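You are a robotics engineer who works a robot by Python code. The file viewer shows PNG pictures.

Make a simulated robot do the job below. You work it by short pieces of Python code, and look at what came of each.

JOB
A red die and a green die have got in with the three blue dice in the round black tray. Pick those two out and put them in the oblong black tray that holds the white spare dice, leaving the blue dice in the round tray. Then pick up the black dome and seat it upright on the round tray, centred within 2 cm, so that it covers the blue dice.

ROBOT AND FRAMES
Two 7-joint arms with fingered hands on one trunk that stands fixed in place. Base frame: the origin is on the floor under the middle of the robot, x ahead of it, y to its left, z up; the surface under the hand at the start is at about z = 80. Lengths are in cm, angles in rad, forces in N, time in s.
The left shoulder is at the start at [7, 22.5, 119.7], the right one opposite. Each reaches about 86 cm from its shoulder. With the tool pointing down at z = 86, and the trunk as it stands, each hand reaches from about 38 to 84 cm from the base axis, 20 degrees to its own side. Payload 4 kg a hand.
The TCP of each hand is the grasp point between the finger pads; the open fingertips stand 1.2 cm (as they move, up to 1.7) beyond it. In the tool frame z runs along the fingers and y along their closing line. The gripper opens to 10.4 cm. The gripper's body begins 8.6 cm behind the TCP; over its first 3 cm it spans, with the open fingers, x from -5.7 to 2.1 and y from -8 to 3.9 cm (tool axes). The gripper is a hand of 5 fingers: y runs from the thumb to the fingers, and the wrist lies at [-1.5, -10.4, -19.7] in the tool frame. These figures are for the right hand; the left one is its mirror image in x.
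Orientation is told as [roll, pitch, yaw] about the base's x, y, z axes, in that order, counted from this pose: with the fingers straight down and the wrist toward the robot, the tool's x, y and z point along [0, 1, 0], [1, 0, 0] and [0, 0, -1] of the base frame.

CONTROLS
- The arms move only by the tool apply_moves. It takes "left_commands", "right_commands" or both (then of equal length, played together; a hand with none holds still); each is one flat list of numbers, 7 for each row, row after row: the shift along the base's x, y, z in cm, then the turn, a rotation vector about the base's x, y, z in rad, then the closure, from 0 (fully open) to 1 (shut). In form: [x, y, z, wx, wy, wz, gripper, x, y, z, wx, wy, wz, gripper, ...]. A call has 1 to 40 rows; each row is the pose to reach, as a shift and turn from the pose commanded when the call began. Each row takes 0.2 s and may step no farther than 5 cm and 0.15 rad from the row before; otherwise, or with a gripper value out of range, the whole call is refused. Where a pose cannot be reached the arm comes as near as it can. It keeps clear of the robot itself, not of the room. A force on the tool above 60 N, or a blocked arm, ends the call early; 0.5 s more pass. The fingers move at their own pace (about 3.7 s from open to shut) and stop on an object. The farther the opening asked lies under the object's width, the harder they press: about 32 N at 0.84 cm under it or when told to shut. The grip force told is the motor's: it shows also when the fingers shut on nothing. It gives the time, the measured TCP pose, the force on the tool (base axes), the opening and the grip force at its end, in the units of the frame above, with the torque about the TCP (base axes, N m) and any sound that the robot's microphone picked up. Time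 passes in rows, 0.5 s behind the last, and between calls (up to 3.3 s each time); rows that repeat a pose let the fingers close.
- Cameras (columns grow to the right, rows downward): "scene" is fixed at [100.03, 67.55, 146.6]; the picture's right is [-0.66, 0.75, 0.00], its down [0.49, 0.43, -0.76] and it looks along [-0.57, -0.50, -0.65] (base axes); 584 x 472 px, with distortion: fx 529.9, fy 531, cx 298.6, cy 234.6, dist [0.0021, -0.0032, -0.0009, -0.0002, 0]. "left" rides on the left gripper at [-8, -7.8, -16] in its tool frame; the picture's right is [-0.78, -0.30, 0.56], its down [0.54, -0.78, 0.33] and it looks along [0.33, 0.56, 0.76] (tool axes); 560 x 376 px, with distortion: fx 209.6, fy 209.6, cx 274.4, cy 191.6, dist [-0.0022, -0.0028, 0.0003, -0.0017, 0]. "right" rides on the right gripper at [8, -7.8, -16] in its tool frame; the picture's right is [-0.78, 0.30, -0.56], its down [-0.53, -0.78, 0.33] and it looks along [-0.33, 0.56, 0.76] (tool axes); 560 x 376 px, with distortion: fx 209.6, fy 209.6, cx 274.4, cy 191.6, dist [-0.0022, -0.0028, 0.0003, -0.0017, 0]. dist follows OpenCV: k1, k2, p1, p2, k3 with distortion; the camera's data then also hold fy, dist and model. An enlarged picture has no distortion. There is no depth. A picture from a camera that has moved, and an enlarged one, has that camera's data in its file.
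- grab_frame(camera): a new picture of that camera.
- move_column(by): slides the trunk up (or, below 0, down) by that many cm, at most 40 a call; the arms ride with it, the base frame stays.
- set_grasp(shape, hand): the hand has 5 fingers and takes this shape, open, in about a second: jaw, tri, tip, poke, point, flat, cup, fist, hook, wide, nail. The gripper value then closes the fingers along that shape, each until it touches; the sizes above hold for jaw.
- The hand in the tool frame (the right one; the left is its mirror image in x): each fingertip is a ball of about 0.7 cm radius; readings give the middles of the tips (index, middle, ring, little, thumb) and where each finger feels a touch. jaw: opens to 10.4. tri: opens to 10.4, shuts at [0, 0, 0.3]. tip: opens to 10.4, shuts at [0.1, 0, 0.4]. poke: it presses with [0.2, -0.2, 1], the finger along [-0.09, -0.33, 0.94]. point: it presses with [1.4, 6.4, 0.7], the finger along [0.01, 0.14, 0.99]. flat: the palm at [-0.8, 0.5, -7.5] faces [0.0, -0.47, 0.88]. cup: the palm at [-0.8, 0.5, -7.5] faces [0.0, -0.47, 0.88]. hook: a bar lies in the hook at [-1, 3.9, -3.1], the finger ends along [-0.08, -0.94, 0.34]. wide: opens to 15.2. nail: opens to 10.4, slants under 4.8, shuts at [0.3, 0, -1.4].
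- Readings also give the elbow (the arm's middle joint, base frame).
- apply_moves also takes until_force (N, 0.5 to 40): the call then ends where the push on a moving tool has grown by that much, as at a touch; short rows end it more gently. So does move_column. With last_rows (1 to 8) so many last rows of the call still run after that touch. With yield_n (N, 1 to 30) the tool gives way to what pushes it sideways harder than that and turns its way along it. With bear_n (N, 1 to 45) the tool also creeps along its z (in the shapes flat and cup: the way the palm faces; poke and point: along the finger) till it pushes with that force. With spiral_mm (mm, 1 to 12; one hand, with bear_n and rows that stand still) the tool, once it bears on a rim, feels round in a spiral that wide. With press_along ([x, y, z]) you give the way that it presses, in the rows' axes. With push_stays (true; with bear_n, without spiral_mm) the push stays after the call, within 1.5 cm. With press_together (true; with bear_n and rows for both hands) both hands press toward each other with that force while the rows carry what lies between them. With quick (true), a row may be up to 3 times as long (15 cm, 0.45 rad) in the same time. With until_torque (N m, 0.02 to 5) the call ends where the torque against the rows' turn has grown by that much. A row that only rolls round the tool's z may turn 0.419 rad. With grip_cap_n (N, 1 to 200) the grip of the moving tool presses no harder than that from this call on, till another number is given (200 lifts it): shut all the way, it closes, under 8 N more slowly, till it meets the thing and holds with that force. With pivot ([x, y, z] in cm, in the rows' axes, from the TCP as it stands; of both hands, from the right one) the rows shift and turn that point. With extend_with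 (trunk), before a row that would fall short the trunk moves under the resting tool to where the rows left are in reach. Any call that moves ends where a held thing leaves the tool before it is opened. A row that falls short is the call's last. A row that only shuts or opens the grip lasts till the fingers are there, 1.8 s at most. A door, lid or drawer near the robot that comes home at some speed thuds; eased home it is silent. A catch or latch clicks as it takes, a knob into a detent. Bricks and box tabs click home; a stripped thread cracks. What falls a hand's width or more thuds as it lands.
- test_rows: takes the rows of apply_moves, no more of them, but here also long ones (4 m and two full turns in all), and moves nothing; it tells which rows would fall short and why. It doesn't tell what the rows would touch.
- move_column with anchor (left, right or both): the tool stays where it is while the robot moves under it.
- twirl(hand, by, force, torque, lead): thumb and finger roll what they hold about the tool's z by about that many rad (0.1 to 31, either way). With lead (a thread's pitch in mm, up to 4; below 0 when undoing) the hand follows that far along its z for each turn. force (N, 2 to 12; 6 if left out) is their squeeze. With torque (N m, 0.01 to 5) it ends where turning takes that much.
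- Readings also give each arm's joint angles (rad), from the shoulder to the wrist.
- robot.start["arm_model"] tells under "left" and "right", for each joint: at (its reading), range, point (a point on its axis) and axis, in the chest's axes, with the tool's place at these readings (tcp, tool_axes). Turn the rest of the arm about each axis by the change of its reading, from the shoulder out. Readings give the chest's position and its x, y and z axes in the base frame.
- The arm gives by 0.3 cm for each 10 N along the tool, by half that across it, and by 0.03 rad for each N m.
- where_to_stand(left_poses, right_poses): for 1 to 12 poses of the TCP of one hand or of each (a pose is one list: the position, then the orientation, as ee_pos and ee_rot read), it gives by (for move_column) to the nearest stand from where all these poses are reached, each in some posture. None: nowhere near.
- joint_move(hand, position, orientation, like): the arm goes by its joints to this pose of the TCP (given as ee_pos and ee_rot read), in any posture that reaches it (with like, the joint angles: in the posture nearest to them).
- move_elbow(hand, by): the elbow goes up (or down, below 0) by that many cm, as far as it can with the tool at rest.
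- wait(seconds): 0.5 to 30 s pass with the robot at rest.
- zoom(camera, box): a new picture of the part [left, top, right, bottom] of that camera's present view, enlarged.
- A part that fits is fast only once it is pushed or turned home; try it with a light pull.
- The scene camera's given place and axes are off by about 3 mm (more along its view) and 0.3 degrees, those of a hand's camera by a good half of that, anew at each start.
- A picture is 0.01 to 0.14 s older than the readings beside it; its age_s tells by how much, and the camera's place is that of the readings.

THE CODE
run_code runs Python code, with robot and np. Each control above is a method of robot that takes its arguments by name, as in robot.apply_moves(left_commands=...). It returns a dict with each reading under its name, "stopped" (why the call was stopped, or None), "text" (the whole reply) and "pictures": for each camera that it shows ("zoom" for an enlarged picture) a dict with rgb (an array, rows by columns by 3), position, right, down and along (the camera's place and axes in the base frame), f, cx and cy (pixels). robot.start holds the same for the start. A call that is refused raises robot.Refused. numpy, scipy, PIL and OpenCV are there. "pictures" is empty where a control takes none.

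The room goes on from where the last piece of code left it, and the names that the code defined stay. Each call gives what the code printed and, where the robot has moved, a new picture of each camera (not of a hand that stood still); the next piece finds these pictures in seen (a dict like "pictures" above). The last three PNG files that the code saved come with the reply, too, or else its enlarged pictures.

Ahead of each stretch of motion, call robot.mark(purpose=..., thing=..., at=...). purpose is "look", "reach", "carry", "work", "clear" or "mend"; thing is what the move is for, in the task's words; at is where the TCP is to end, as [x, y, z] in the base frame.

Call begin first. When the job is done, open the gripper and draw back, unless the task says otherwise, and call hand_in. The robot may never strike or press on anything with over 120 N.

Request:
begin()

```text
The code runs in /workdir/runs/start0.
t: 0.0
left_ee_pos: [44.45, 44.45, 105.8]
left_ee_rot: [-0.001, 0.0, 0.0]
left_contact_force: [0.0, -0.3, -0.6]
left_torque: [0.01, -0.01, -0.01]
left_grip_width: 10.37
left_grip_force: 0.0
left_shape: jaw
left_fingertips: [[-0.6, 5.76, 0.31], [1.11, 5.86, 0.38], [2.8, 5.99, 0.01], [4.33, 5.66, -1.95], [0.02, -5.88, 0.21]]
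left_joint angles: [0.183, 1.054, 0.419, 2.066, 1.121, -1.702, 0.241]
left_elbow: [11.69, 51.69, 104.7]
right_ee_pos: [49.28, 0.04, 111.65]
right_ee_rot: [-0.001, 0.001, 0.001]
right_contact_force: [-0.4, 0.4, -0.5]
right_torque: [-0.03, -0.02, -0.01]
right_grip_width: 10.4
right_grip_force: 0.1
right_shape: jaw
right_fingertips: [[0.62, 5.81, 0.31], [-1.11, 5.85, 0.42], [-2.81, 5.91, -0.05], [-4.25, 5.7, -1.9], [0.01, -5.89, 0.17]]
right_joint angles: [1.859, 0.361, -1.499, 1.922, -1.906, 1.63, -1.604]
right_elbow: [37.28, -32.25, 128.62]
trunk travel left (down, up): [-69.2, 24.8]
chest position: [0.03, -0.09, 119.68]
chest axes: [[1.0, -0.0002, -0.0002], [0.0002, 1.0, -0.0002], [0.0002, 0.0002, 1.0]]
at 0 s; pictures: scene, right, left
```

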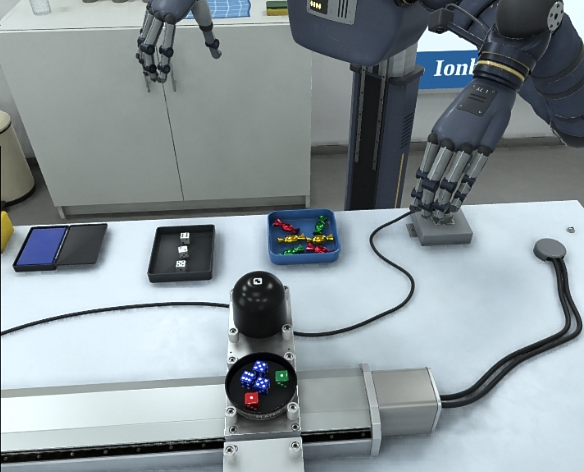

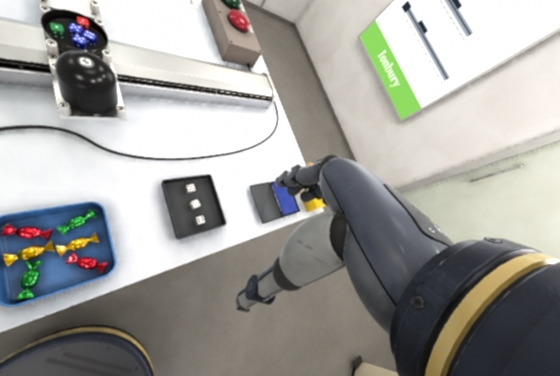

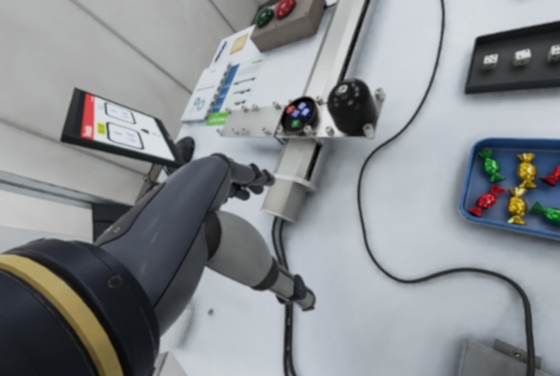

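```python
print(robot.start.keys())
for k,v in robot.start['pictures'].items():
    print(k,{a:b for a,b in v.items() if a!='rgb'})
print(robot.start['arm_model'])
z1=robot.zoom(camera='scene',box=[210,335,315,435])
z2=robot.zoom(camera='scene',box=[200,255,320,365])
z3=robot.zoom(camera='scene',box=[130,205,235,295])
print(z1['text'])
print({a:b for a,b in z1['pictures']['zoom'].items() if a!='rgb'}, z1['pictures']['zoom']['rgb'].shape)
```

```text
dict_keys(['stopped', 'text', 't', 'left_ee_pos', 'left_ee_rot', 'left_contact_force', 'left_torque', 'left_grip_width', 'left_grip_force', 'left_shape', 'left_fingertips', 'left_joint angles', 'left_elbow', 'right_ee_pos', 'right_ee_rot', 'right_contact_force', 'right_torque', 'right_grip_width', 'right_grip_force', 'right_shape', 'right_fingertips', 'right_joint angles', 'right_elbow', 'trunk travel left (down, up)', 'chest position', 'chest axes', 'pictures', 'arm_model'])
scene {'position': array([100.03,  67.55, 146.6 ]), 'right': array([-0.657 ,  0.7539,  0.    ]), 'down': array([ 0.4893,  0.4265, -0.7607]), 'along': array([-0.5735, -0.4998, -0.6491]), 'f': 529.9, 'cx': 298.6, 'cy': 234.6, 'fy': 531.0, 'dist': array([ 0.0021, -0.0032, -0.0009, -0.0002,  0.    ]), 'model': 'radial', 'age_s': 0.046}
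right {'position': array([ 41.59,   8.03, 127.79]), 'right': array([ 0.2955, -0.7766,  0.5565]), 'down': array([-0.7765, -0.5345, -0.3335]), 'along': array([ 0.5565, -0.3335, -0.761 ]), 'f': 209.6, 'cx': 274.4, 'cy': 191.6, 'fy': 209.6, 'dist': array([-0.0022, -0.0028,  0.0003, -0.0017,  0.    ]), 'model': 'radial', 'age_s': 0.038}
left {'position': array([ 36.88,  36.63, 121.69]), 'right': array([-0.2957, -0.7756, -0.5577]), 'down': array([-0.7765,  0.5351, -0.3326]), 'along': array([ 0.5564,  0.3347, -0.7606]), 'f': 209.6, 'cx': 274.4, 'cy': 191.6, 'fy': 209.6, 'dist': array([-0.0022, -0.0028,  0.0003, -0.0017,  0.    ]), 'model': 'radial', 'age_s': 0.054}
{'left': {'at': [0.18413, 1.0547, 0.41905, 2.0663, 1.12068, -1.70205, 0.24103], 'range': [[-1.15192, 2.96706], [-0.40143, 2.56563], [-2.56563, 2.56563], [0.03491, 2.51327], [-2.86234, 2.86234], [-2.00713, 2.00713], [-3.00197, 3.00197]], 'point': [[6.98, 15.48, 0.01], [6.98, 22.48, 0.01], [7.88, 31.09, -4.79], [11.63, 51.58, -14.96], [19.43, 50.96, -8.54], [33.97, 45.96, 5.88], [37.28, 45.96, 1.48]], 'axis': [[0.0, -1.0, -0.0002], [0.9831, 0.0, 0.1832], [-0.0904, -0.8698, 0.485], [0.5456, -0.4507, -0.7065], [-0.6899, 0.2369, -0.684], [-0.1909, -0.971, -0.1438], [-0.6019, 0.0001, 0.7986]], 'slides': [False, False, False, False, False, False, False], 'tcp': [44.42, 44.46, -13.85], 'tool_axes': [[0.0003, 1.0, 0.0001], [1.0, -0.0003, 0.0001], [0.0001, 0.0001, -1.0]]}, 'right': {'at': [1.85825, 0.36128, -1.49941, 1.92073, -1.90503, 1.62996, -1.60396], 'range': [[-1.15192, 2.96706], [-0.40143, 2.56563], [-2.56563, 2.56563], [0.03491, 2.51327], [-2.86234, 2.86234], [-2.00713, 2.00713], [-3.00197, 3.00197]], 'point': [[6.98, -15.52, 0.01], [6.98, -22.52, 0.0], [15.86, -26.02, 2.63], [37.22, -32.32, 9.1], [39.03, -22.45, 10.38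], [38.84, -1.42, 11.8], [42.15, -1.42, 7.41]], 'axis': [[0.0, -1.0, -0.0002], [0.2838, 0.0002, -0.9589], [0.897, -0.3536, 0.2654], [-0.3072, -0.0668, 0.9493], [-0.0089, 0.9977, 0.0674], [-0.7981, 0.0335, -0.6015], [0.6019, 0.0, -0.7986]], 'slides': [False, False, False, False, False, False, False], 'tcp': [49.29, 0.08, -7.92], 'tool_axes': [[0.0002, 1.0, 0.0002], [1.0, -0.0002, 0.0001], [0.0001, 0.0002, -1.0]]}}
4.75 times; it has an f, cx and cy of its own
{'position': array([100.03,  67.55, 146.6 ]), 'right': array([-0.657 ,  0.7539,  0.    ]), 'down': array([ 0.4893,  0.4265, -0.7607]), 'along': array([-0.5735, -0.4998, -0.6491]), 'f': 2519.2, 'cx': 463.5, 'cy': -476.5, 'age_s': 0.046} (475, 584, 3)
at 0 s; pictures: 002_zoom.png, 003_zoom.png, 004_zoom.png
```

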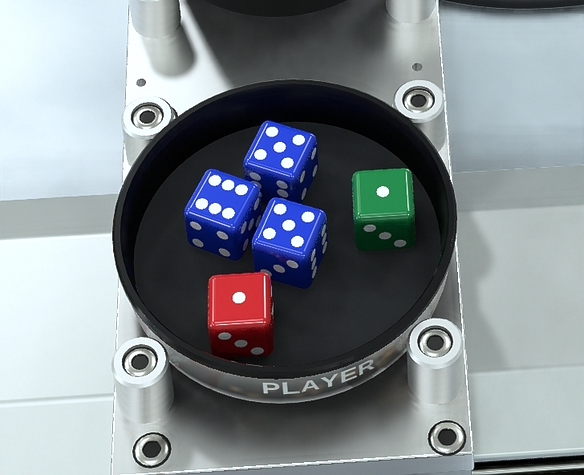

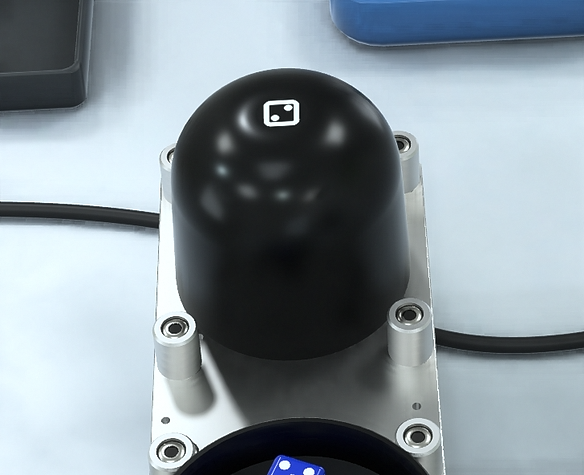

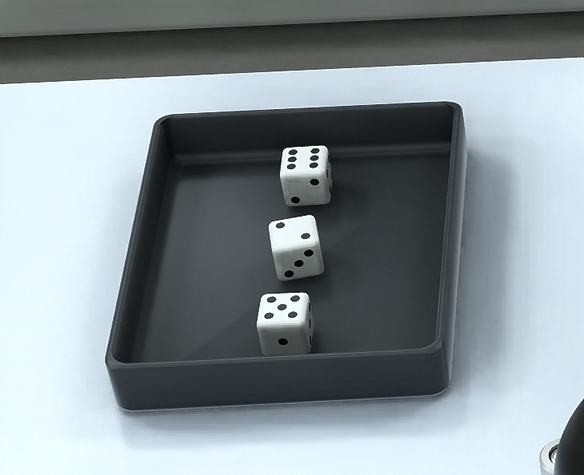

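```python
Z={}
Z['s_tray']=z1['pictures']['zoom'];Z['s_dome']=z2['pictures']['zoom'];Z['s_obl']=z3['pictures']['zoom']
Z['r_tray']=robot.zoom(camera='right',box=[30,0,130,70])['pictures']['zoom']
Z['l_tray']=robot.zoom(camera='left',box=[265,80,345,145])['pictures']['zoom']
Z['l_dome']=robot.zoom(camera='left',box=[305,70,395,145])['pictures']['zoom']
```

```text
at 0 s; pictures: 005_zoom.png, 006_zoom.png, 007_zoom.png
```

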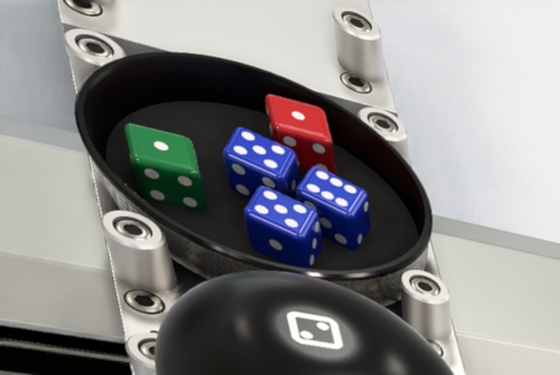

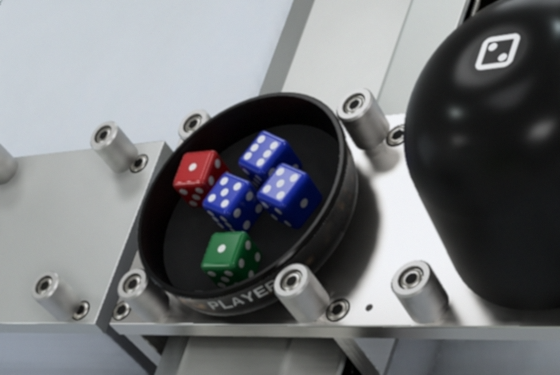

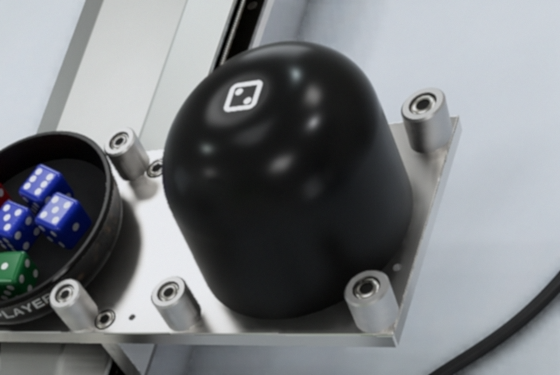

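```python
Z['r_dome']=robot.zoom(camera='right',box=[35,40,140,125])['pictures']['zoom']
Z['r_obl']=robot.zoom(camera='right',box=[145,165,245,245])['pictures']['zoom']
Z['l_all']=robot.zoom(camera='left',box=[180,0,400,200])['pictures']['zoom']
```

```text
at 0 s; pictures: 008_zoom.png, 009_zoom.png, 010_zoom.png
```

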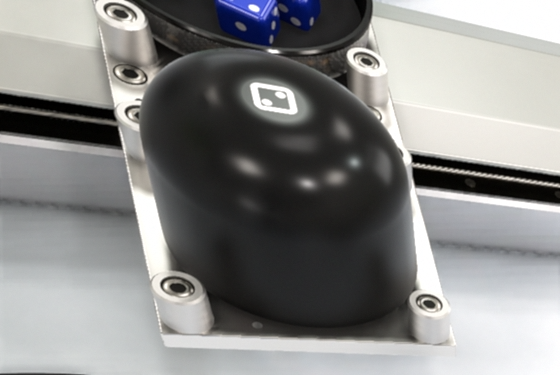

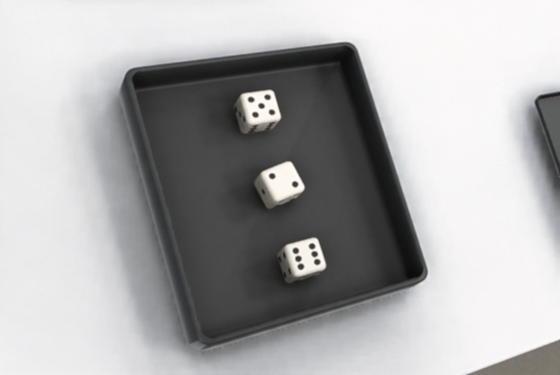

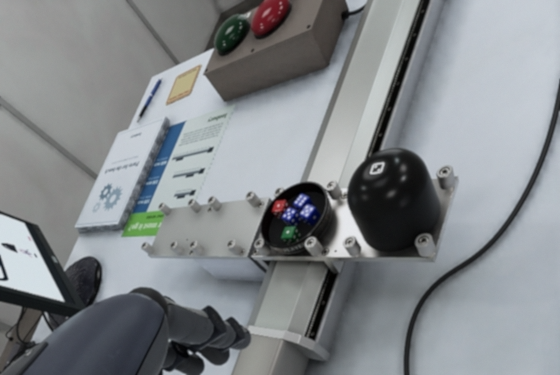

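```python
def ray(p,u,v):
    fy=p.get('fy',p['f'])
    d=np.array(p['along'])+np.array(p['right'])*(u-p['cx'])/p['f']+np.array(p['down'])*(v-p['cy'])/fy
    return np.array(p['position'],float),d/np.linalg.norm(d)
def proj(p,X):
    X=np.atleast_2d(X)-p['position']
    z=X@p['along']
    return np.stack([p['cx']+p['f']*(X@p['right'])/z,p['cy']+p.get('fy',p['f'])*(X@p['down'])/z],-1)
def tri(obs):
    A=np.zeros((3,3));b=np.zeros(3);R=[]
    for p,u,v in obs:
        if isinstance(p,str):p=Z[p]
        o,d=ray(p,u,v);M=np.eye(3)-np.outer(d,d);A+=M;b+=M@o;R.append((o,M))
    X=np.linalg.solve(A,b)
    return X,[round(float(np.linalg.norm(M@(X-o))),2) for o,M in R]
def atz(p,u,v,z):
    if isinstance(p,str):p=Z[p]
    o,d=ray(p,u,v);return o+d*(z-o[2])/d[2]
np.set_printoptions(precision=2,suppress=True,linewidth=150)
P={
'red':[('s_tray',238.5,297.5),('r_tray',298,116),('l_tray',193,167)],
'green':[('s_tray',383,191.5),('r_tray',160.5,146),('l_tray',221.5,248)],
'b5a':[('s_tray',279.5,147.5),('r_tray',281,209),('l_tray',283,183)],
'b5b':[('s_tray',289.5,225.5),('r_tray',259,150),('l_tray',225,193)],
'b6':[('s_tray',221.5,198),('r_tray',333,189.5),('l_tray',261,151)],
'dometop':[('s_dome',281.5,113),('r_dome',274,98.5),('l_dome',243,96)],
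'postA':[('s_tray',419,98),('r_tray',131,231),('l_tray',292,279)],
'postB':[('s_tray',147,117),('r_tray',424,286),('l_tray',355,104)],
'postC':[('s_tray',138,361),('r_tray',382,123),('l_tray',193,124)],
'postD':[('s_tray',436,341),('r_tray',90,46),('l_tray',132,283)],
'postE':[('s_dome',410,313),('l_dome',169,291)],
'postG':[('s_dome',403,144),('r_dome',177,287),('l_dome',366,287)],
'postH':[('r_dome',429,302),('l_dome',423,104)],
'w5':[('s_obl',282.5,307),('r_obl',262,105.5)],
'w2':[('s_obl',293,231),('r_obl',283.5,180)],
'w6':[('s_obl',303.5,158.5),('r_obl',305,256.5)],
'oc1':[('s_obl',155,116),('r_obl',427,279)],
'oc2':[('s_obl',461,103),('r_obl',202,342)],
'oc3':[('s_obl',441,350),('r_obl',125,72)],
'oc4':[('s_obl',108,364),('r_obl',354,44)],
}
X={}
for k,o in P.items():
    X[k],r=tri(o);print(k,X[k],r)
```

```text
red [76.73 39.51 89.82] [0.14, 0.28, 0.23]
green [72.   40.15 89.85] [0.15, 0.29, 0.23]
b5a [72.78 37.09 89.82] [0.15, 0.26, 0.19]
b5b [74.36 38.99 89.82] [0.15, 0.29, 0.23]
b6 [74.93 37.05 89.8 ] [0.15, 0.3, 0.25]
dometop [65.64 30.11 94.97] [0.18, 0.28, 0.28]
postA [68.89 38.63 89.4 ] [0.15, 0.29, 0.24]
postB [74.2  33.43 89.33] [0.13, 0.25, 0.23]
postC [79.46 38.67 89.33] [0.11, 0.25, 0.24]
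postD [74.14 43.92 89.38] [0.13, 0.26, 0.2]
postE [65.52 35.5  89.64] [0.07, 0.07]
postG [60.34 30.16 89.46] [0.24, 0.35, 0.25]
postH [66.16 24.94 88.76] [0.06, 0.06]
w5 [62.72  7.4  82.3 ] [0.11, 0.11]
w2 [60.05  4.75 82.31] [0.08, 0.08]
w6 [57.36  2.12 82.36] [0.04, 0.04]
oc1 [59.35 -3.57 82.42] [0.05, 0.05]
oc2 [51.86  4.14 82.6 ] [0.15, 0.15]
oc3 [60.69 12.97 82.38] [0.12, 0.12]
oc4 [68.22  5.36 82.42] [0.08, 0.08]
at 0 s; pictures: none, as the robot has not moved
```

```python
from scipy.spatial.transform import Rotation as Rot
from PIL import Image, ImageDraw
R0=np.array([[0,1,0],[1,0,0],[0,0,-1.]]).T
def toolR(rpy): return Rot.from_euler('xyz',rpy).as_matrix()@R0
def tips(r,h): return np.array(r[h+'_ee_pos'])+np.array(r[h+'_fingertips'])@toolR(r[h+'_ee_rot']).T
S=robot.start
Z['s_lh']=robot.zoom(camera='scene',box=[395,150,495,235])['pictures']['zoom']
Z['s_rh']=robot.zoom(camera='scene',box=[128,10,232,95])['pictures']['zoom']
Z['l_f']=robot.zoom(camera='left',box=[170,150,400,320])['pictures']['zoom']
def overlay(p,pts,name,rad=None,lines=None,sc=2):
    im=Image.fromarray(p['rgb']).resize((p['rgb'].shape[1]*sc,p['rgb'].shape[0]*sc),Image.BICUBIC);d=ImageDraw.Draw(im)
    for X_ in pts:
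        u,v=(proj(p,X_)[0]+0.5)*sc-0.5
        r=2 if rad is None else sc*rad*p['f']/((X_-p['position'])@p['along'])
        d.ellipse([u-r,v-r,u+r,v+r],outline=(255,0,0))
    for L in (lines or []):
        uv=(proj(p,np.array(L))+0.5)*sc-0.5
        d.line([tuple(a) for a in uv],fill=(255,255,0),width=1)
    im.save(name)
overlay(Z['s_lh'],tips(S,'left'),'a.png',0.7)
overlay(Z['s_rh'],tips(S,'right'),'b.png',0.7)
overlay(Z['l_f'],tips(S,'left'),'c.png',0.7)
```

```text
at 0 s; pictures: a.png, b.png, c.png
```

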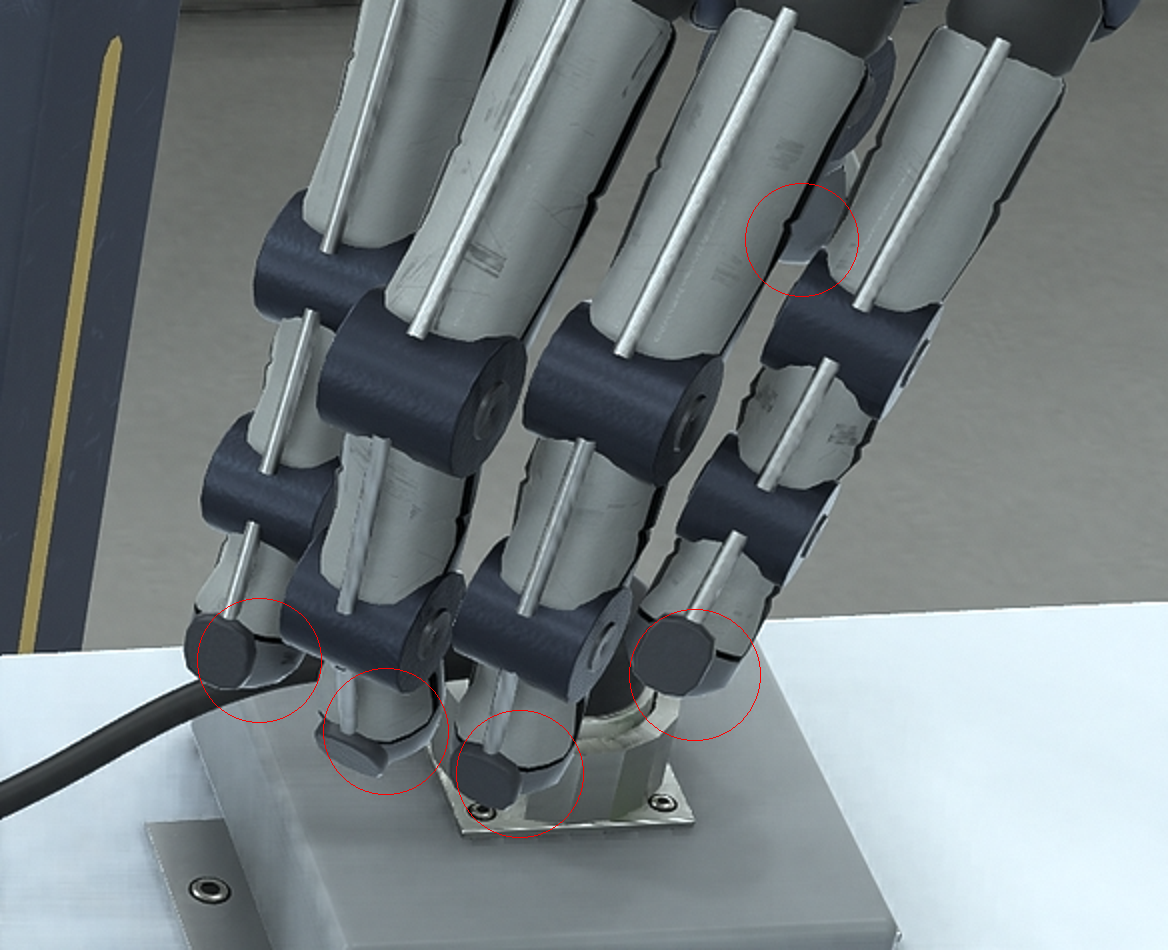

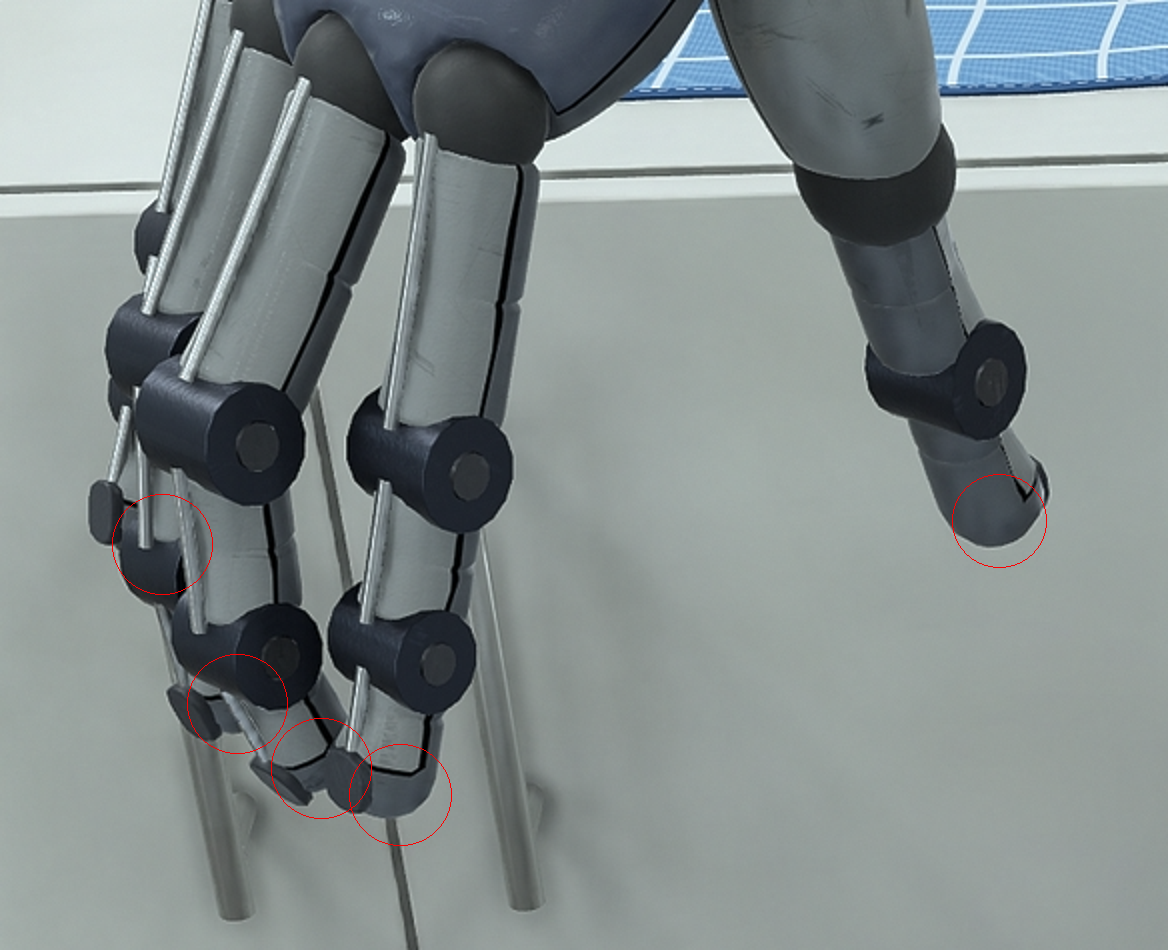

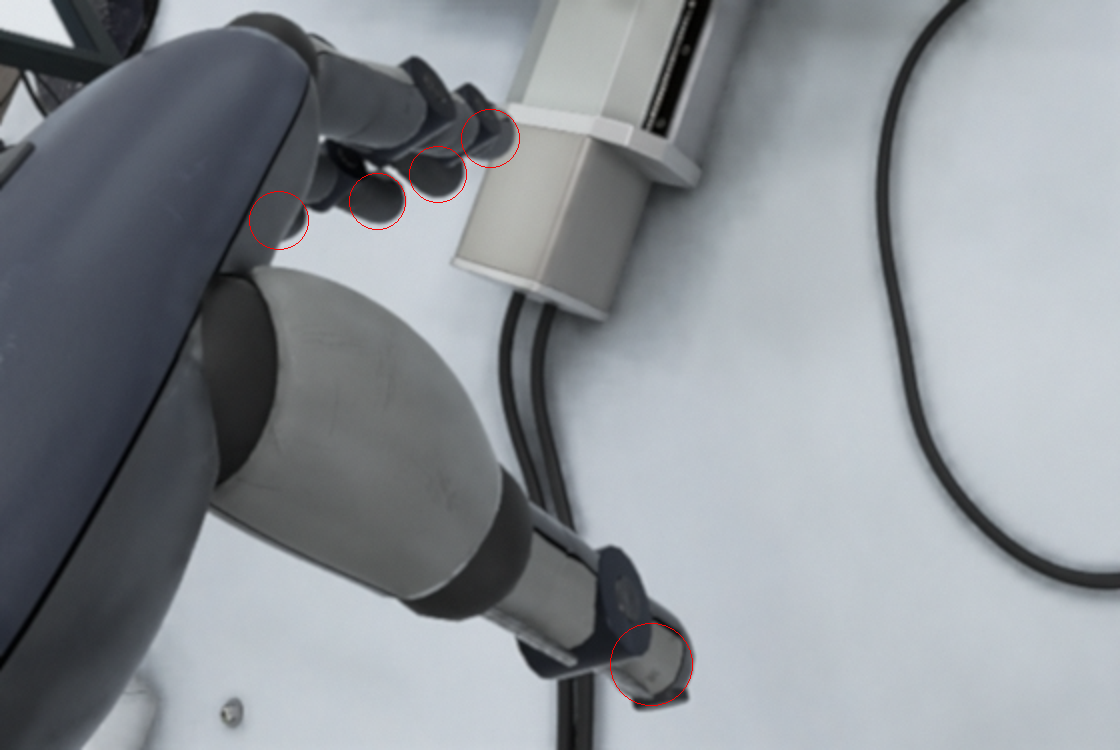

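```python
from scipy.optimize import least_squares
def cam_of(k): return {'s':0,'l':1,'r':2}[k[0]]
def corr(p,c):
    B=np.array([p['right'],p['down'],p['along']]).T
    B2=B@Rot.from_rotvec(c[3:]).as_matrix()
    q=dict(p);q['position']=np.array(p['position'])+B@c[:3];q['right'],q['down'],q['along']=B2.T
    return q
tl,tr=tips(S,'left'),tips(S,'right')
known=[('s_rh',495,250,tr[4]),('s_rh',193.5,384,tr[0]),('s_lh',122.5,314,tl[0]),('s_lh',187.5,352,tl[1]),('s_lh',345,318,tl[3]),('s_lh',395,104,tl[4]),
('l_f',243.5,67.5,tl[0]),('l_f',218,85.5,tl[1]),('l_f',188.5,98,tl[2])]
def BA(P,known,ks=0.15):
    names=list(P)
    x0=np.concatenate([np.zeros(18)]+[tri(P[k])[0] for k in names])
    def res(x):
        C=x[:18].reshape(3,6);r=[]
        r+=list(C[0]/np.array([.3,.3,.5,.005,.005,.005]))
        for i in (1,2): r+=list(C[i]/np.array([.17,.17,.25,.003,.003,.003]))
        cache={}
        def g(k):
            if k not in cache: cache[k]=corr(Z[k],C[cam_of(k)])
            return cache[k]
        for j,n in enumerate(names):
            Xn=x[18+3*j:21+3*j]
            for k,u,v in P[n]:
                q=g(k);r+=list((proj(q,Xn)[0]-[u,v])/(3.0 if n.startswith('oc') else 1.2))
        for k,u,v,Xn in known:
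            q=g(k);s=q['f']/((Xn-q['position'])@q['along'])
            r+=list((proj(q,Xn)[0]-[u,v])/(s*ks))
        return np.array(r)
    o=least_squares(res,x0)
    cov=np.linalg.inv(o.jac.T@o.jac)
    return o.x[:18].reshape(3,6),{n:o.x[18+3*j:21+3*j] for j,n in enumerate(names)},o,np.sqrt(np.diag(cov))[18:21]
for kn in ([],known):
    C,X,o,sd=BA(P,kn)
    print(C*[1,1,1,57.3,57.3,57.3],o.cost,sd)
    for k in X: print(k,X[k])
```

```text
[[-0.12  0.19  0.17 -0.34 -0.12 -0.05]
 [ 0.05  0.03 -0.08  0.01  0.06 -0.02]
 [ 0.   -0.06 -0.13  0.01 -0.05  0.04]] 12.446944930581614 [0.24 0.17 0.26]
red [77.09 39.64 89.56]
green [72.35 40.29 89.57]
b5a [73.13 37.23 89.53]
b5b [74.71 39.13 89.54]
b6 [75.28 37.17 89.51]
dometop [65.98 30.2  94.65]
postA [69.22 38.77 89.08]
postB [74.57 33.54 89.03]
postC [79.82 38.8  89.08]
postD [74.48 44.09 89.13]
postE [65.92 35.44 89.07]
postG [60.64 30.23 89.05]
postH [65.94 24.93 89.05]
w5 [63.15  7.45 81.58]
w2 [60.46  4.74 81.52]
w6 [57.74  2.04 81.49]
oc1 [59.76 -3.76 81.52]
oc2 [52.16  4.08 81.69]
oc3 [61.1  13.08 81.7 ]
oc4 [68.68  5.41 81.73]
[[ 0.05  0.16  0.03 -0.14 -0.01  0.1 ]
 [ 0.03  0.11 -0.24 -0.05 -0.03 -0.01]
 [-0.1  -0.07 -0.43 -0.06 -0.06  0.06]] 17.404747665692753 [0.11 0.09 0.12]
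red [76.82 39.74 89.77]
green [72.08 40.39 89.79]
b5a [72.85 37.33 89.76]
b5b [74.44 39.23 89.76]
b6 [75.   37.27 89.73]
dometop [65.69 30.32 94.89]
postA [68.95 38.87 89.31]
postB [74.28 33.65 89.26]
postC [79.55 38.89 89.29]
postD [74.22 44.19 89.34]
postE [65.64 35.55 89.31]
postG [60.36 30.35 89.32]
postH [65.69 25.08 89.27]
w5 [62.79  7.62 81.97]
w2 [60.1   4.93 81.94]
w6 [57.39  2.25 81.94]
oc1 [59.39 -3.52 81.99]
oc2 [51.84  4.3  82.14]
oc3 [60.76 13.23 82.08]
oc4 [68.32  5.57 82.12]
at 0 s; pictures: none, as the robot has not moved
```

```python
ZC={k:corr(v,C[cam_of(k)]) for k,v in Z.items()}
def circ(c,r,z,n=90):
    a=np.linspace(0,2*np.pi,n);return np.stack([c[0]+r*np.cos(a),c[1]+r*np.sin(a),np.full(n,z)],1)
cor={'red':[(207,274),(272,272),(272,322),(206,324)],'green':[(352,171),(412,168),(416,214),(353,216)],
'b5a':[(261,119),(318,128),(300,176),(241,166)],'b5b':[(270,197),(330,207),(311,255),(249,244)],'b6':[(203,168),(261,177),(243,227),(182,218)]}
die={}
for k,c in cor.items():
    W=np.array([atz(ZC['s_tray'],u,v,X[k][2]-0.05) for u,v in c])
    e=np.roll(W,-1,0)-W
    ang=(np.degrees(np.arctan2(e[:,1],e[:,0])))%90
    print(k,W.mean(0),np.linalg.norm(e,axis=1),ang,ang.mean());die[k]=ang.mean()
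def gam(p,g=0.5):
    q=dict(p);q['rgb']=(255*(p['rgb']/255.)**g).astype(np.uint8);return q
ct=np.mean([X['post'+a] for a in 'ABCD'],0);print(ct)
def cube(top,ang,s=1.6):
    a=np.radians(ang);u=np.array([np.cos(a),np.sin(a),0])*s/2;v=np.array([-np.sin(a),np.cos(a),0])*s/2
    T=[top+u+v,top+u-v,top-u-v,top-u+v,top+u+v];B=[t-[0,0,s] for t in T]
    return [T,B]+[[t,b] for t,b in zip(T,B)]
L=[circ(ct,4.55,89.8),circ(ct,4.3,88.17)]
for k in die:L+=cube(X[k],die[k])
overlay(gam(ZC['s_tray']),[],'a.png',lines=L)
overlay(gam(ZC['l_tray']),[],'b.png',lines=L)
overlay(gam(ZC['r_tray']),[],'c.png',lines=L)
```

```text
red [76.79 39.73 89.72] [1.67 1.44 1.66 1.44] [42.97 44.32 42.91 44.43] 43.658665091737646
green [72.06 40.38 89.74] [1.6  1.43 1.65 1.4 ] [44.34 46.1  43.07 44.01] 44.38282064856605
b5a [72.81 37.32 89.71] [1.59 1.59 1.62 1.57] [30.31 25.97 29.76 24.71] 27.688436123392094
b5b [74.4  39.22 89.71] [1.63 1.51 1.66 1.5 ] [30.04 24.36 29.56 23.09] 26.76242896338215
b6 [74.93 37.26 89.68] [1.59 1.59 1.64 1.61] [30.7  27.28 31.37 25.55] 28.725166219868562
[74.25 38.9  89.3 ]
at 0 s; pictures: a.png, b.png, c.png
```

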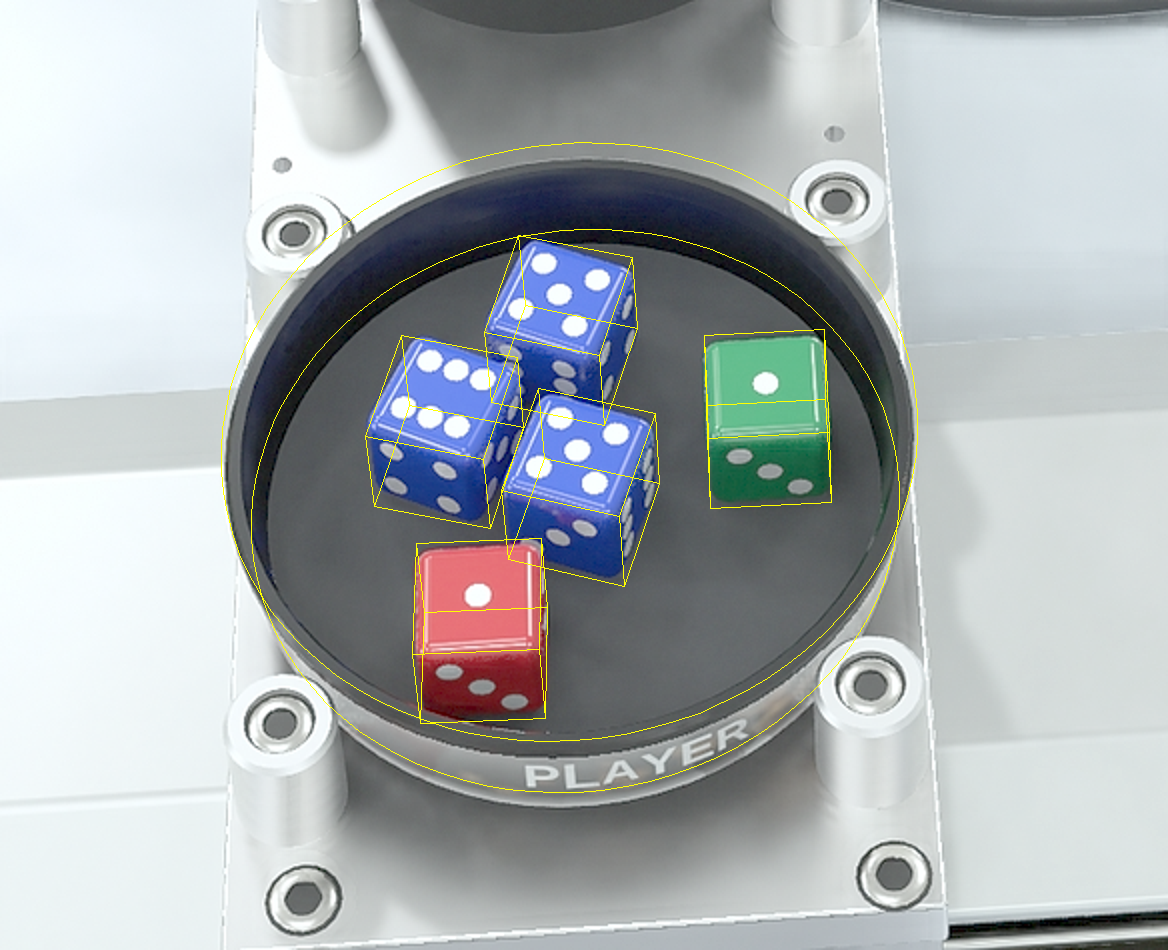

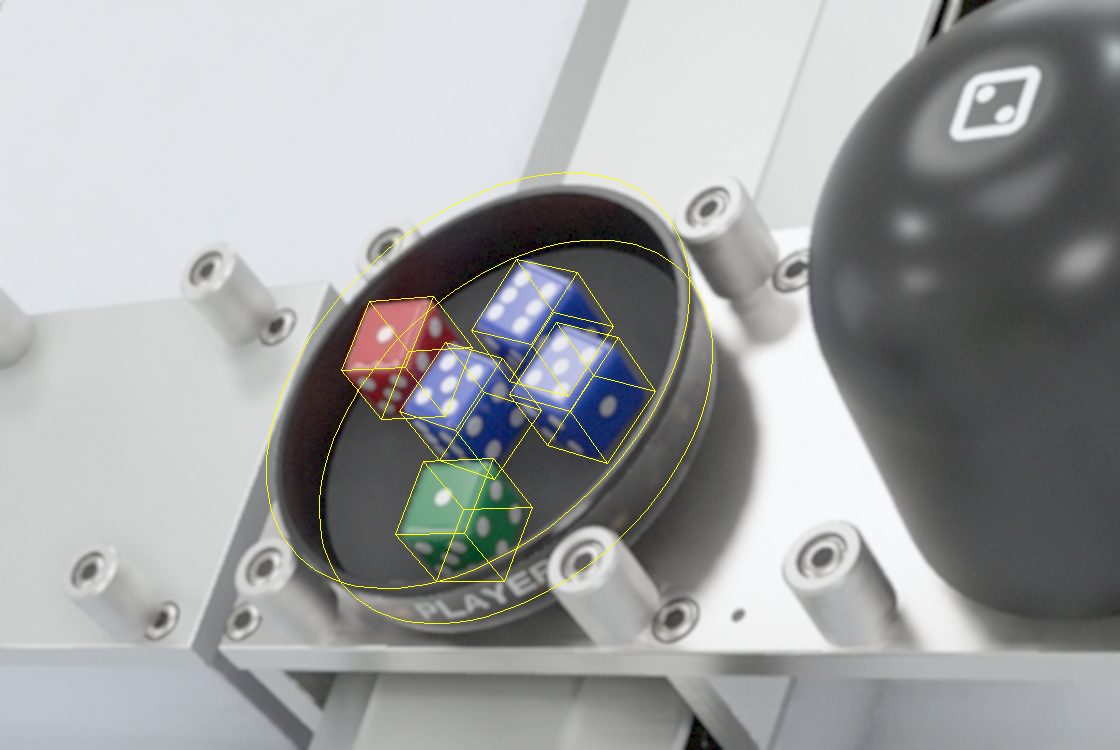

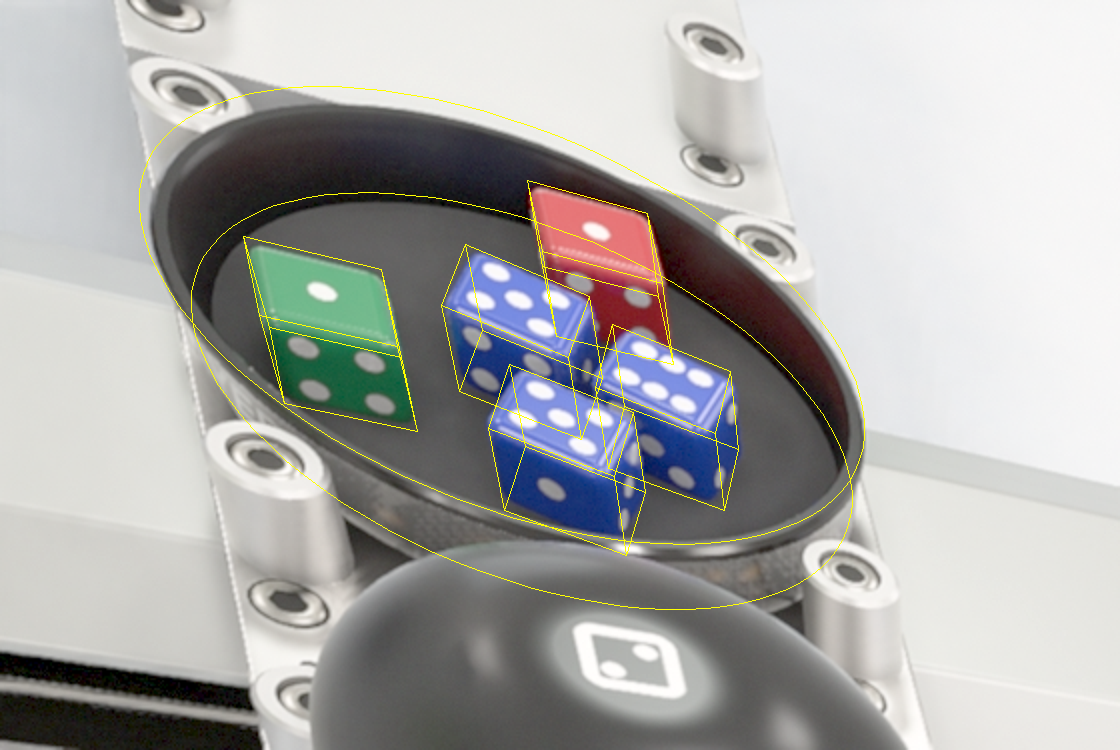

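```python
cd=X['dometop'].copy()
def dome(c,r=3.7,zb=87.3,zt=94.89,hd=3.3):
    L=[circ(c,r,zb),circ(c,r,zt-hd)]
    for a in (20,40,60): L.append(circ(c,r*np.cos(np.radians(a)),zt-hd+hd*np.sin(np.radians(a))))
    return L
L=dome(cd)+[circ(X['post'+a],0.7,z) for a in 'EGH' for z in (89.3,87.3)]
overlay(gam(ZC['s_dome']),[],'a.png',lines=L)
overlay(gam(ZC['l_dome']),[],'b.png',lines=L)
overlay(gam(ZC['r_dome']),[],'c.png',lines=L)
p0=np.array(S['left_ee_pos'])
for nm,tgt,yaw in [('red',X['red'],-46),('red',X['red'],44),('green',X['green'],44),('green',X['green'],-46),('dome',cd-[0,0,4],0),('dome',cd-[0,0,4],-45),('obl',np.array([58,7,82]),44),('obl',np.array([58,7,82]),0),('obl',np.array([62,3,82]),-45)]:
    r=robot.test_rows(left_commands=list(tgt-p0)+[0,0,np.radians(yaw),0.5]);print(nm,yaw,r['text'])
```

```text
red -46 left hand would fall short: row 1 (row 1: the arm is stretched; short by 5.0 cm and 0.122 rad; no clear posture reaches the last pose from here; with extend_with the robot looks for a place from which the rows are in reach)
left fingertips at the last pose, as now bent (base frame): [[80.4, 35.2, 89.5], [81.7, 36.3, 89.4], [83.0, 37.4, 89.8], [83.9, 38.7, 91.7], [72.7, 44.0, 89.6]]
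red 44 every row is in reach
left fingertips at the last pose, as now bent (base frame): [[81.4, 43.4, 89.5], [80.3, 44.7, 89.4], [79.2, 45.9, 89.8], [77.9, 46.8, 91.7], [72.6, 35.7, 89.6]]
green 44 every row is in reach
left fingertips at the last pose, as now bent (base frame): [[76.7, 44.0, 89.5], [75.5, 45.3, 89.4], [74.4, 46.6, 89.8], [73.2, 47.5, 91.7], [67.8, 36.3, 89.6]]
green -46 left hand would fall short: row 1 (row 1: the arm is stretched; short by 1.2 cm and 0.035 rad; no clear posture reaches the last pose from here; it does with the tool turned by [0.367, -0.384, 0.0] rad about the base axes; with extend_with the robot looks for a place from which the rows are in reach)
left fingertips at the last pose, as now bent (base frame): [[75.7, 35.8, 89.5], [77.0, 36.9, 89.4], [78.2, 38.0, 89.8], [79.1, 39.3, 91.7], [68.0, 44.7, 89.6]]
dome 0 every row is in reach
left fingertips at the last pose, as now bent (base frame): [[71.5, 29.7, 90.6], [71.6, 31.4, 90.5], [71.7, 33.1, 90.9], [71.4, 34.6, 92.8], [59.8, 30.3, 90.7]]
dome -45 every row is in reach
left fingertips at the last pose, as now bent (base frame): [[69.3, 25.8, 90.6], [70.6, 27.0, 90.5], [71.9, 28.1, 90.9], [72.7, 29.4, 92.8], [61.5, 34.5, 90.7]]
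obl 44 every row is in reach
left fingertips at the last pose, as now bent (base frame): [[62.6, 10.6, 81.7], [61.5, 11.9, 81.6], [60.4, 13.2, 82.0], [59.1, 14.1, 83.9], [53.7, 2.9, 81.8]]
obl 0 every row is in reach
left fingertips at the last pose, as now bent (base frame): [[63.8, 6.4, 81.7], [63.9, 8.1, 81.6], [64.0, 9.8, 82.0], [63.7, 11.3, 83.9], [52.1, 7.0, 81.8]]
obl -45 every row is in reach
left fingertips at the last pose, as now bent (base frame): [[65.7, -1.5, 81.7], [66.9, -0.4, 81.6], [68.2, 0.8, 82.0], [69.1, 2.0, 83.9], [57.8, 7.2, 81.8]]
at 0 s; pictures: scene, a.png, b.png, c.png
```

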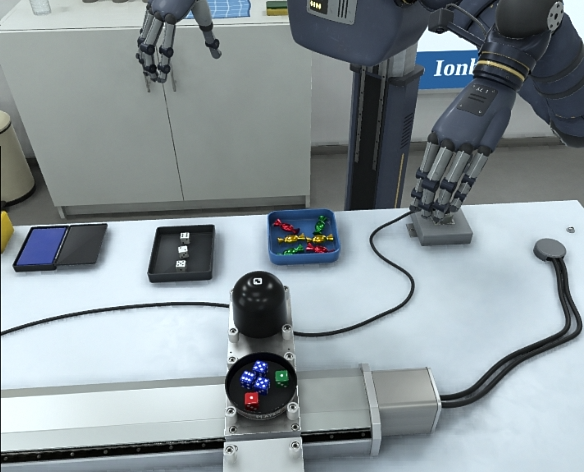

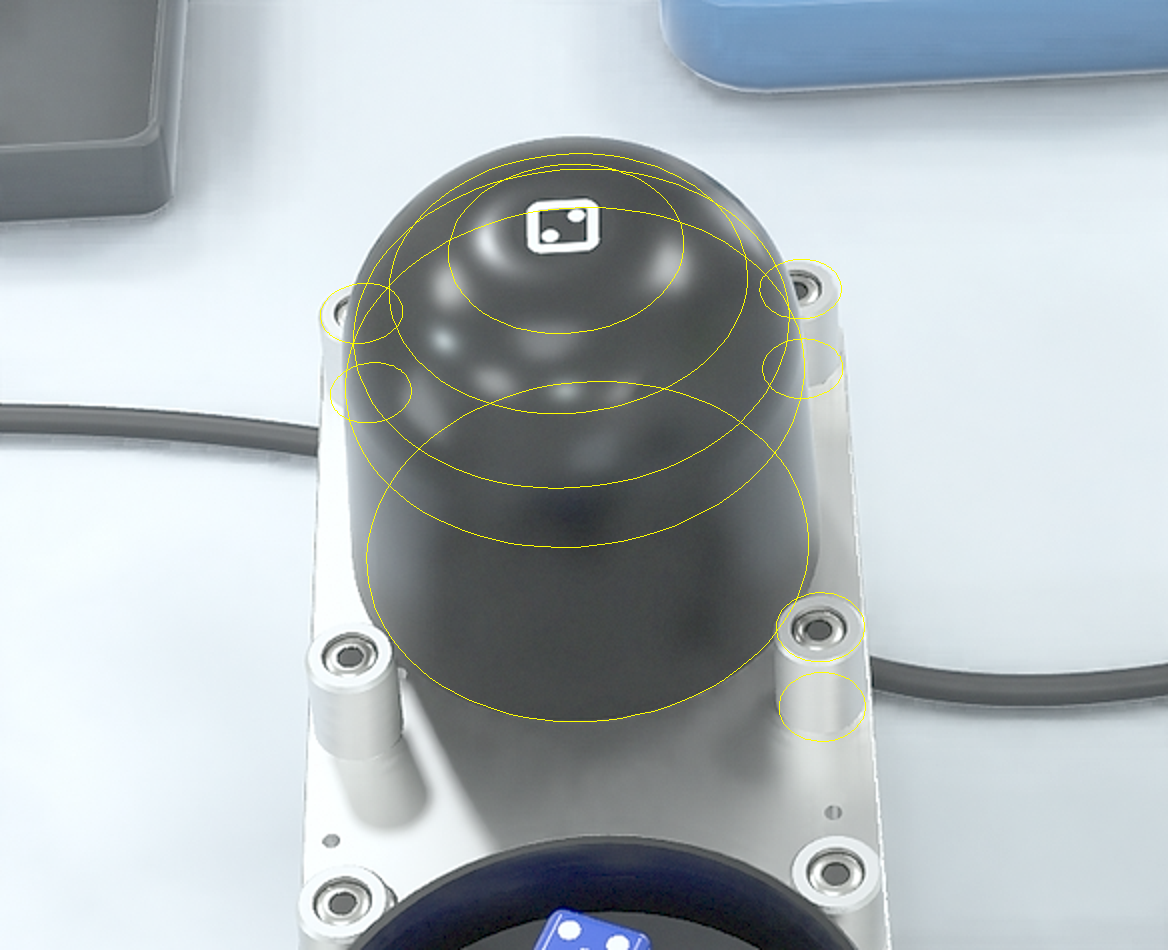

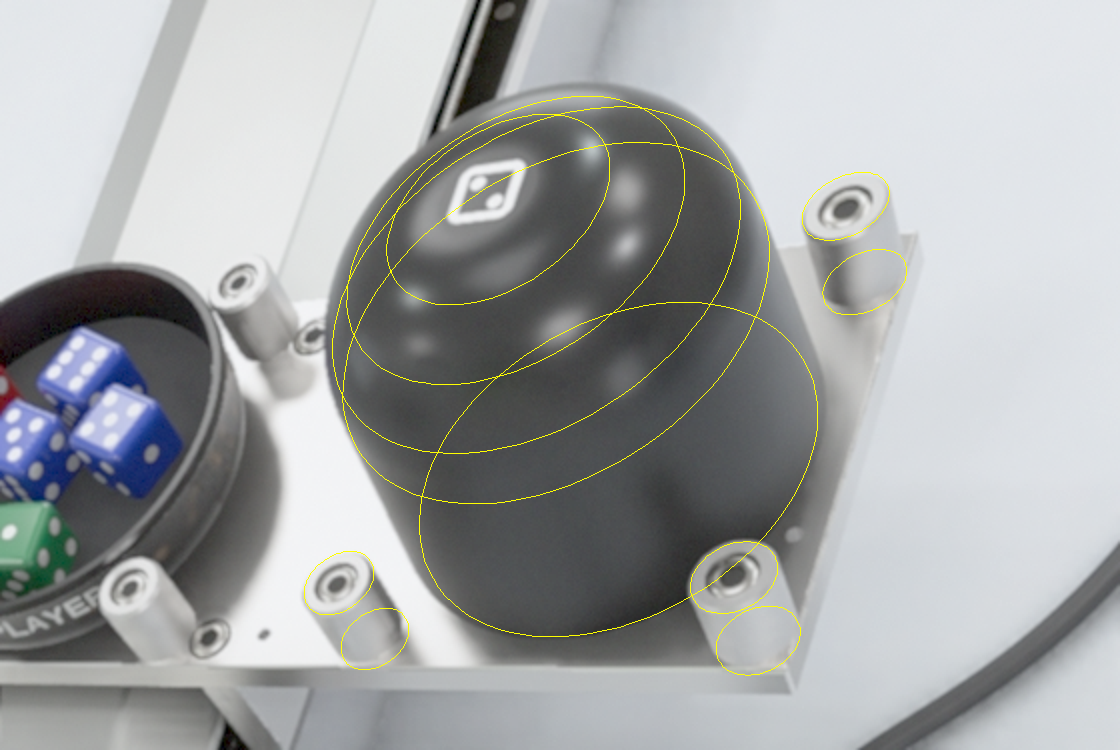

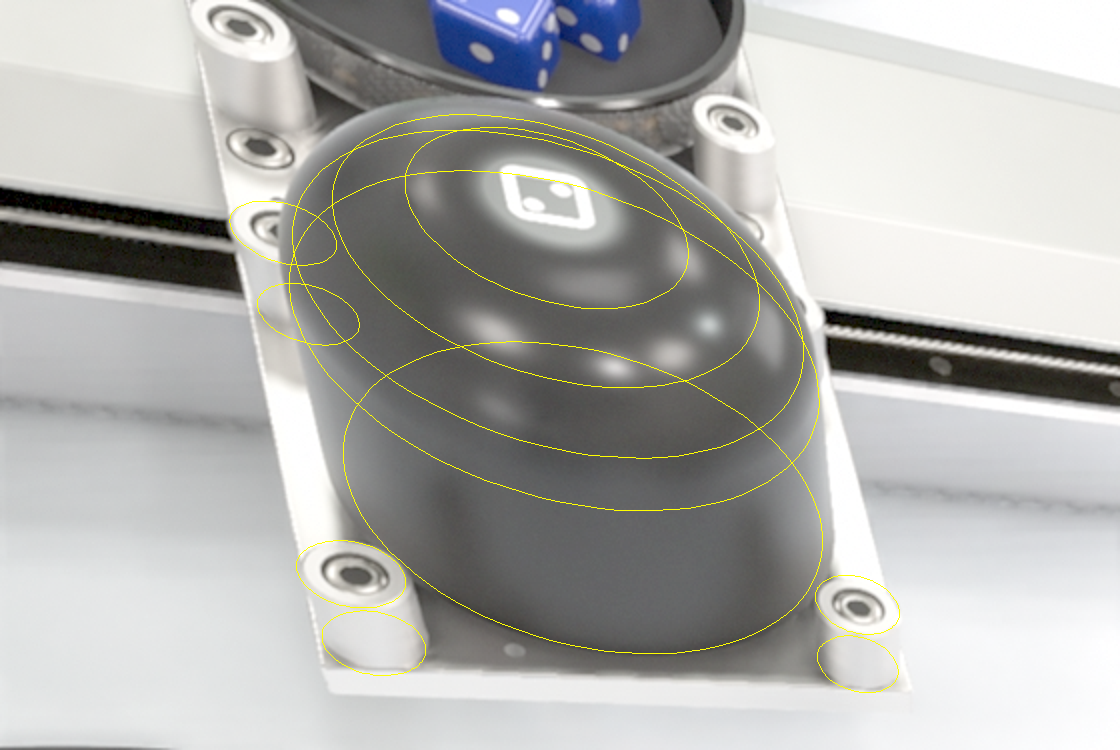

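```python
from scipy.interpolate import CubicSpline, PchipInterpolator
from scipy.spatial.transform import Slerp
robot.mark(purpose='reach',thing='green die',at=[72.1,40.4,89.5])
r=robot.set_grasp(shape='tip',hand='left');print(r['text'])
cmd={'p':np.array(S['left_ee_pos'],float),'R':Rot.identity(),'g':0.0}
def yawR(d,tilt=0):
    # yaw about base z; tilt about the pinch line (base x at yaw 0)
    return Rot.from_euler('xyz',[np.radians(tilt),0,np.radians(d)])
def mkrows(Ps,Rs,Gs):
    out=[]
    for p,R,g in zip(Ps,Rs,Gs):
        out+=list(np.array(p)-cmd['p'])+list((R*cmd['R'].inv()).as_rotvec())+[float(g)]
    return [float(a) for a in out]
def go(Ps,Rs,Gs,**kw):
    r=robot.apply_moves(left_commands=mkrows(Ps,Rs,Gs),**kw)
    if r['stopped'] is None:
        cmd.update(p=np.array(Ps[-1],float),R=Rs[-1],g=Gs[-1])
    else:
        cmd.update(p=np.array(r['left_ee_pos'],float),R=Rot.from_euler('xyz',r['left_ee_rot']),g=Gs[-1])
    return r
def show(r):
    print('\n'.join(l for l in r['text'].split('\n') if not l.startswith(('right_','chest axes','trunk'))))
def ease(n):
    t=np.arange(1,n+1)/n;return t*t*(3-2*t)
def bez(Cs,s):
    from math import comb
    Cs=np.array(Cs,float);n=len(Cs)-1
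    return sum(comb(n,i)*((1-s)**(n-i)*s**i)[:,None]*Cs[i] for i in range(n+1))
def slerp(Ra,Rb,s):
    v=(Rb*Ra.inv()).as_rotvec();return [Rot.from_rotvec(v*a)*Ra for a in s]
s=ease(15)
tg=np.array([72.1,40.35,93.0])
Ps=bez([cmd['p'],[60,43,105],tg+[0,0,9],tg],s);Rs=slerp(cmd['R'],yawR(44),s);Gs=np.minimum(0.75,np.arange(1,16)*0.06)
print(robot.test_rows(left_commands=mkrows(Ps,Rs,Gs))['text'])
z=robot.zoom(camera='scene',box=[380,110,520,240])
```

```text
t: 0.9
left_ee_pos: [44.43, 44.45, 105.8]
left_ee_rot: [-0.001, 0.0, 0.0]
left_contact_force: [0.6, 0.1, -0.3]
left_torque: [-0.03, 0.0, 0.03]
left_grip_width: 10.27
left_grip_force: 0.0
left_shape: tip
left_fingertips: [[-0.1, 5.8, 0.3], [0.96, -0.33, -4.24], [2.5, -0.7, -5.13], [3.72, -0.88, -5.46], [0.02, -5.88, 0.21]]
left_joint angles: [0.183, 1.054, 0.419, 2.066, 1.121, -1.702, 0.241]
left_elbow: [11.48, 51.8, 104.67]
right_ee_pos: [49.27, 0.06, 111.66]
right_ee_rot: [-0.001, 0.001, 0.001]
right_contact_force: [0.7, -0.1, -0.7]
right_torque: [-0.03, 0.0, 0.0]
right_grip_width: 10.4
right_grip_force: 0.0
right_shape: jaw
right_fingertips: [[0.62, 5.81, 0.31], [-1.11, 5.85, 0.42], [-2.81, 5.91, -0.05], [-4.25, 5.7, -1.9], [0.01, -5.89, 0.17]]
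right_joint angles: [1.859, 0.361, -1.499, 1.922, -1.906, 1.63, -1.604]
right_elbow: [37.28, -32.25, 128.62]
trunk travel left (down, up): [-69.2, 24.8]
chest position: [0.02, -0.09, 119.68]
chest axes: [[1.0, 0.0001, -0.0001], [-0.0001, 1.0, -0.0002], [0.0001, 0.0002, 1.0]]
every row is in reach
left fingertips at the last pose, as now bent (base frame): [[76.3, 44.3, 92.7], [71.2, 40.8, 97.3], [69.8, 41.7, 98.2], [68.9, 42.5, 98.5], [67.8, 36.3, 92.8]]
at 1 s; pictures: scene, 026_zoom.png
```

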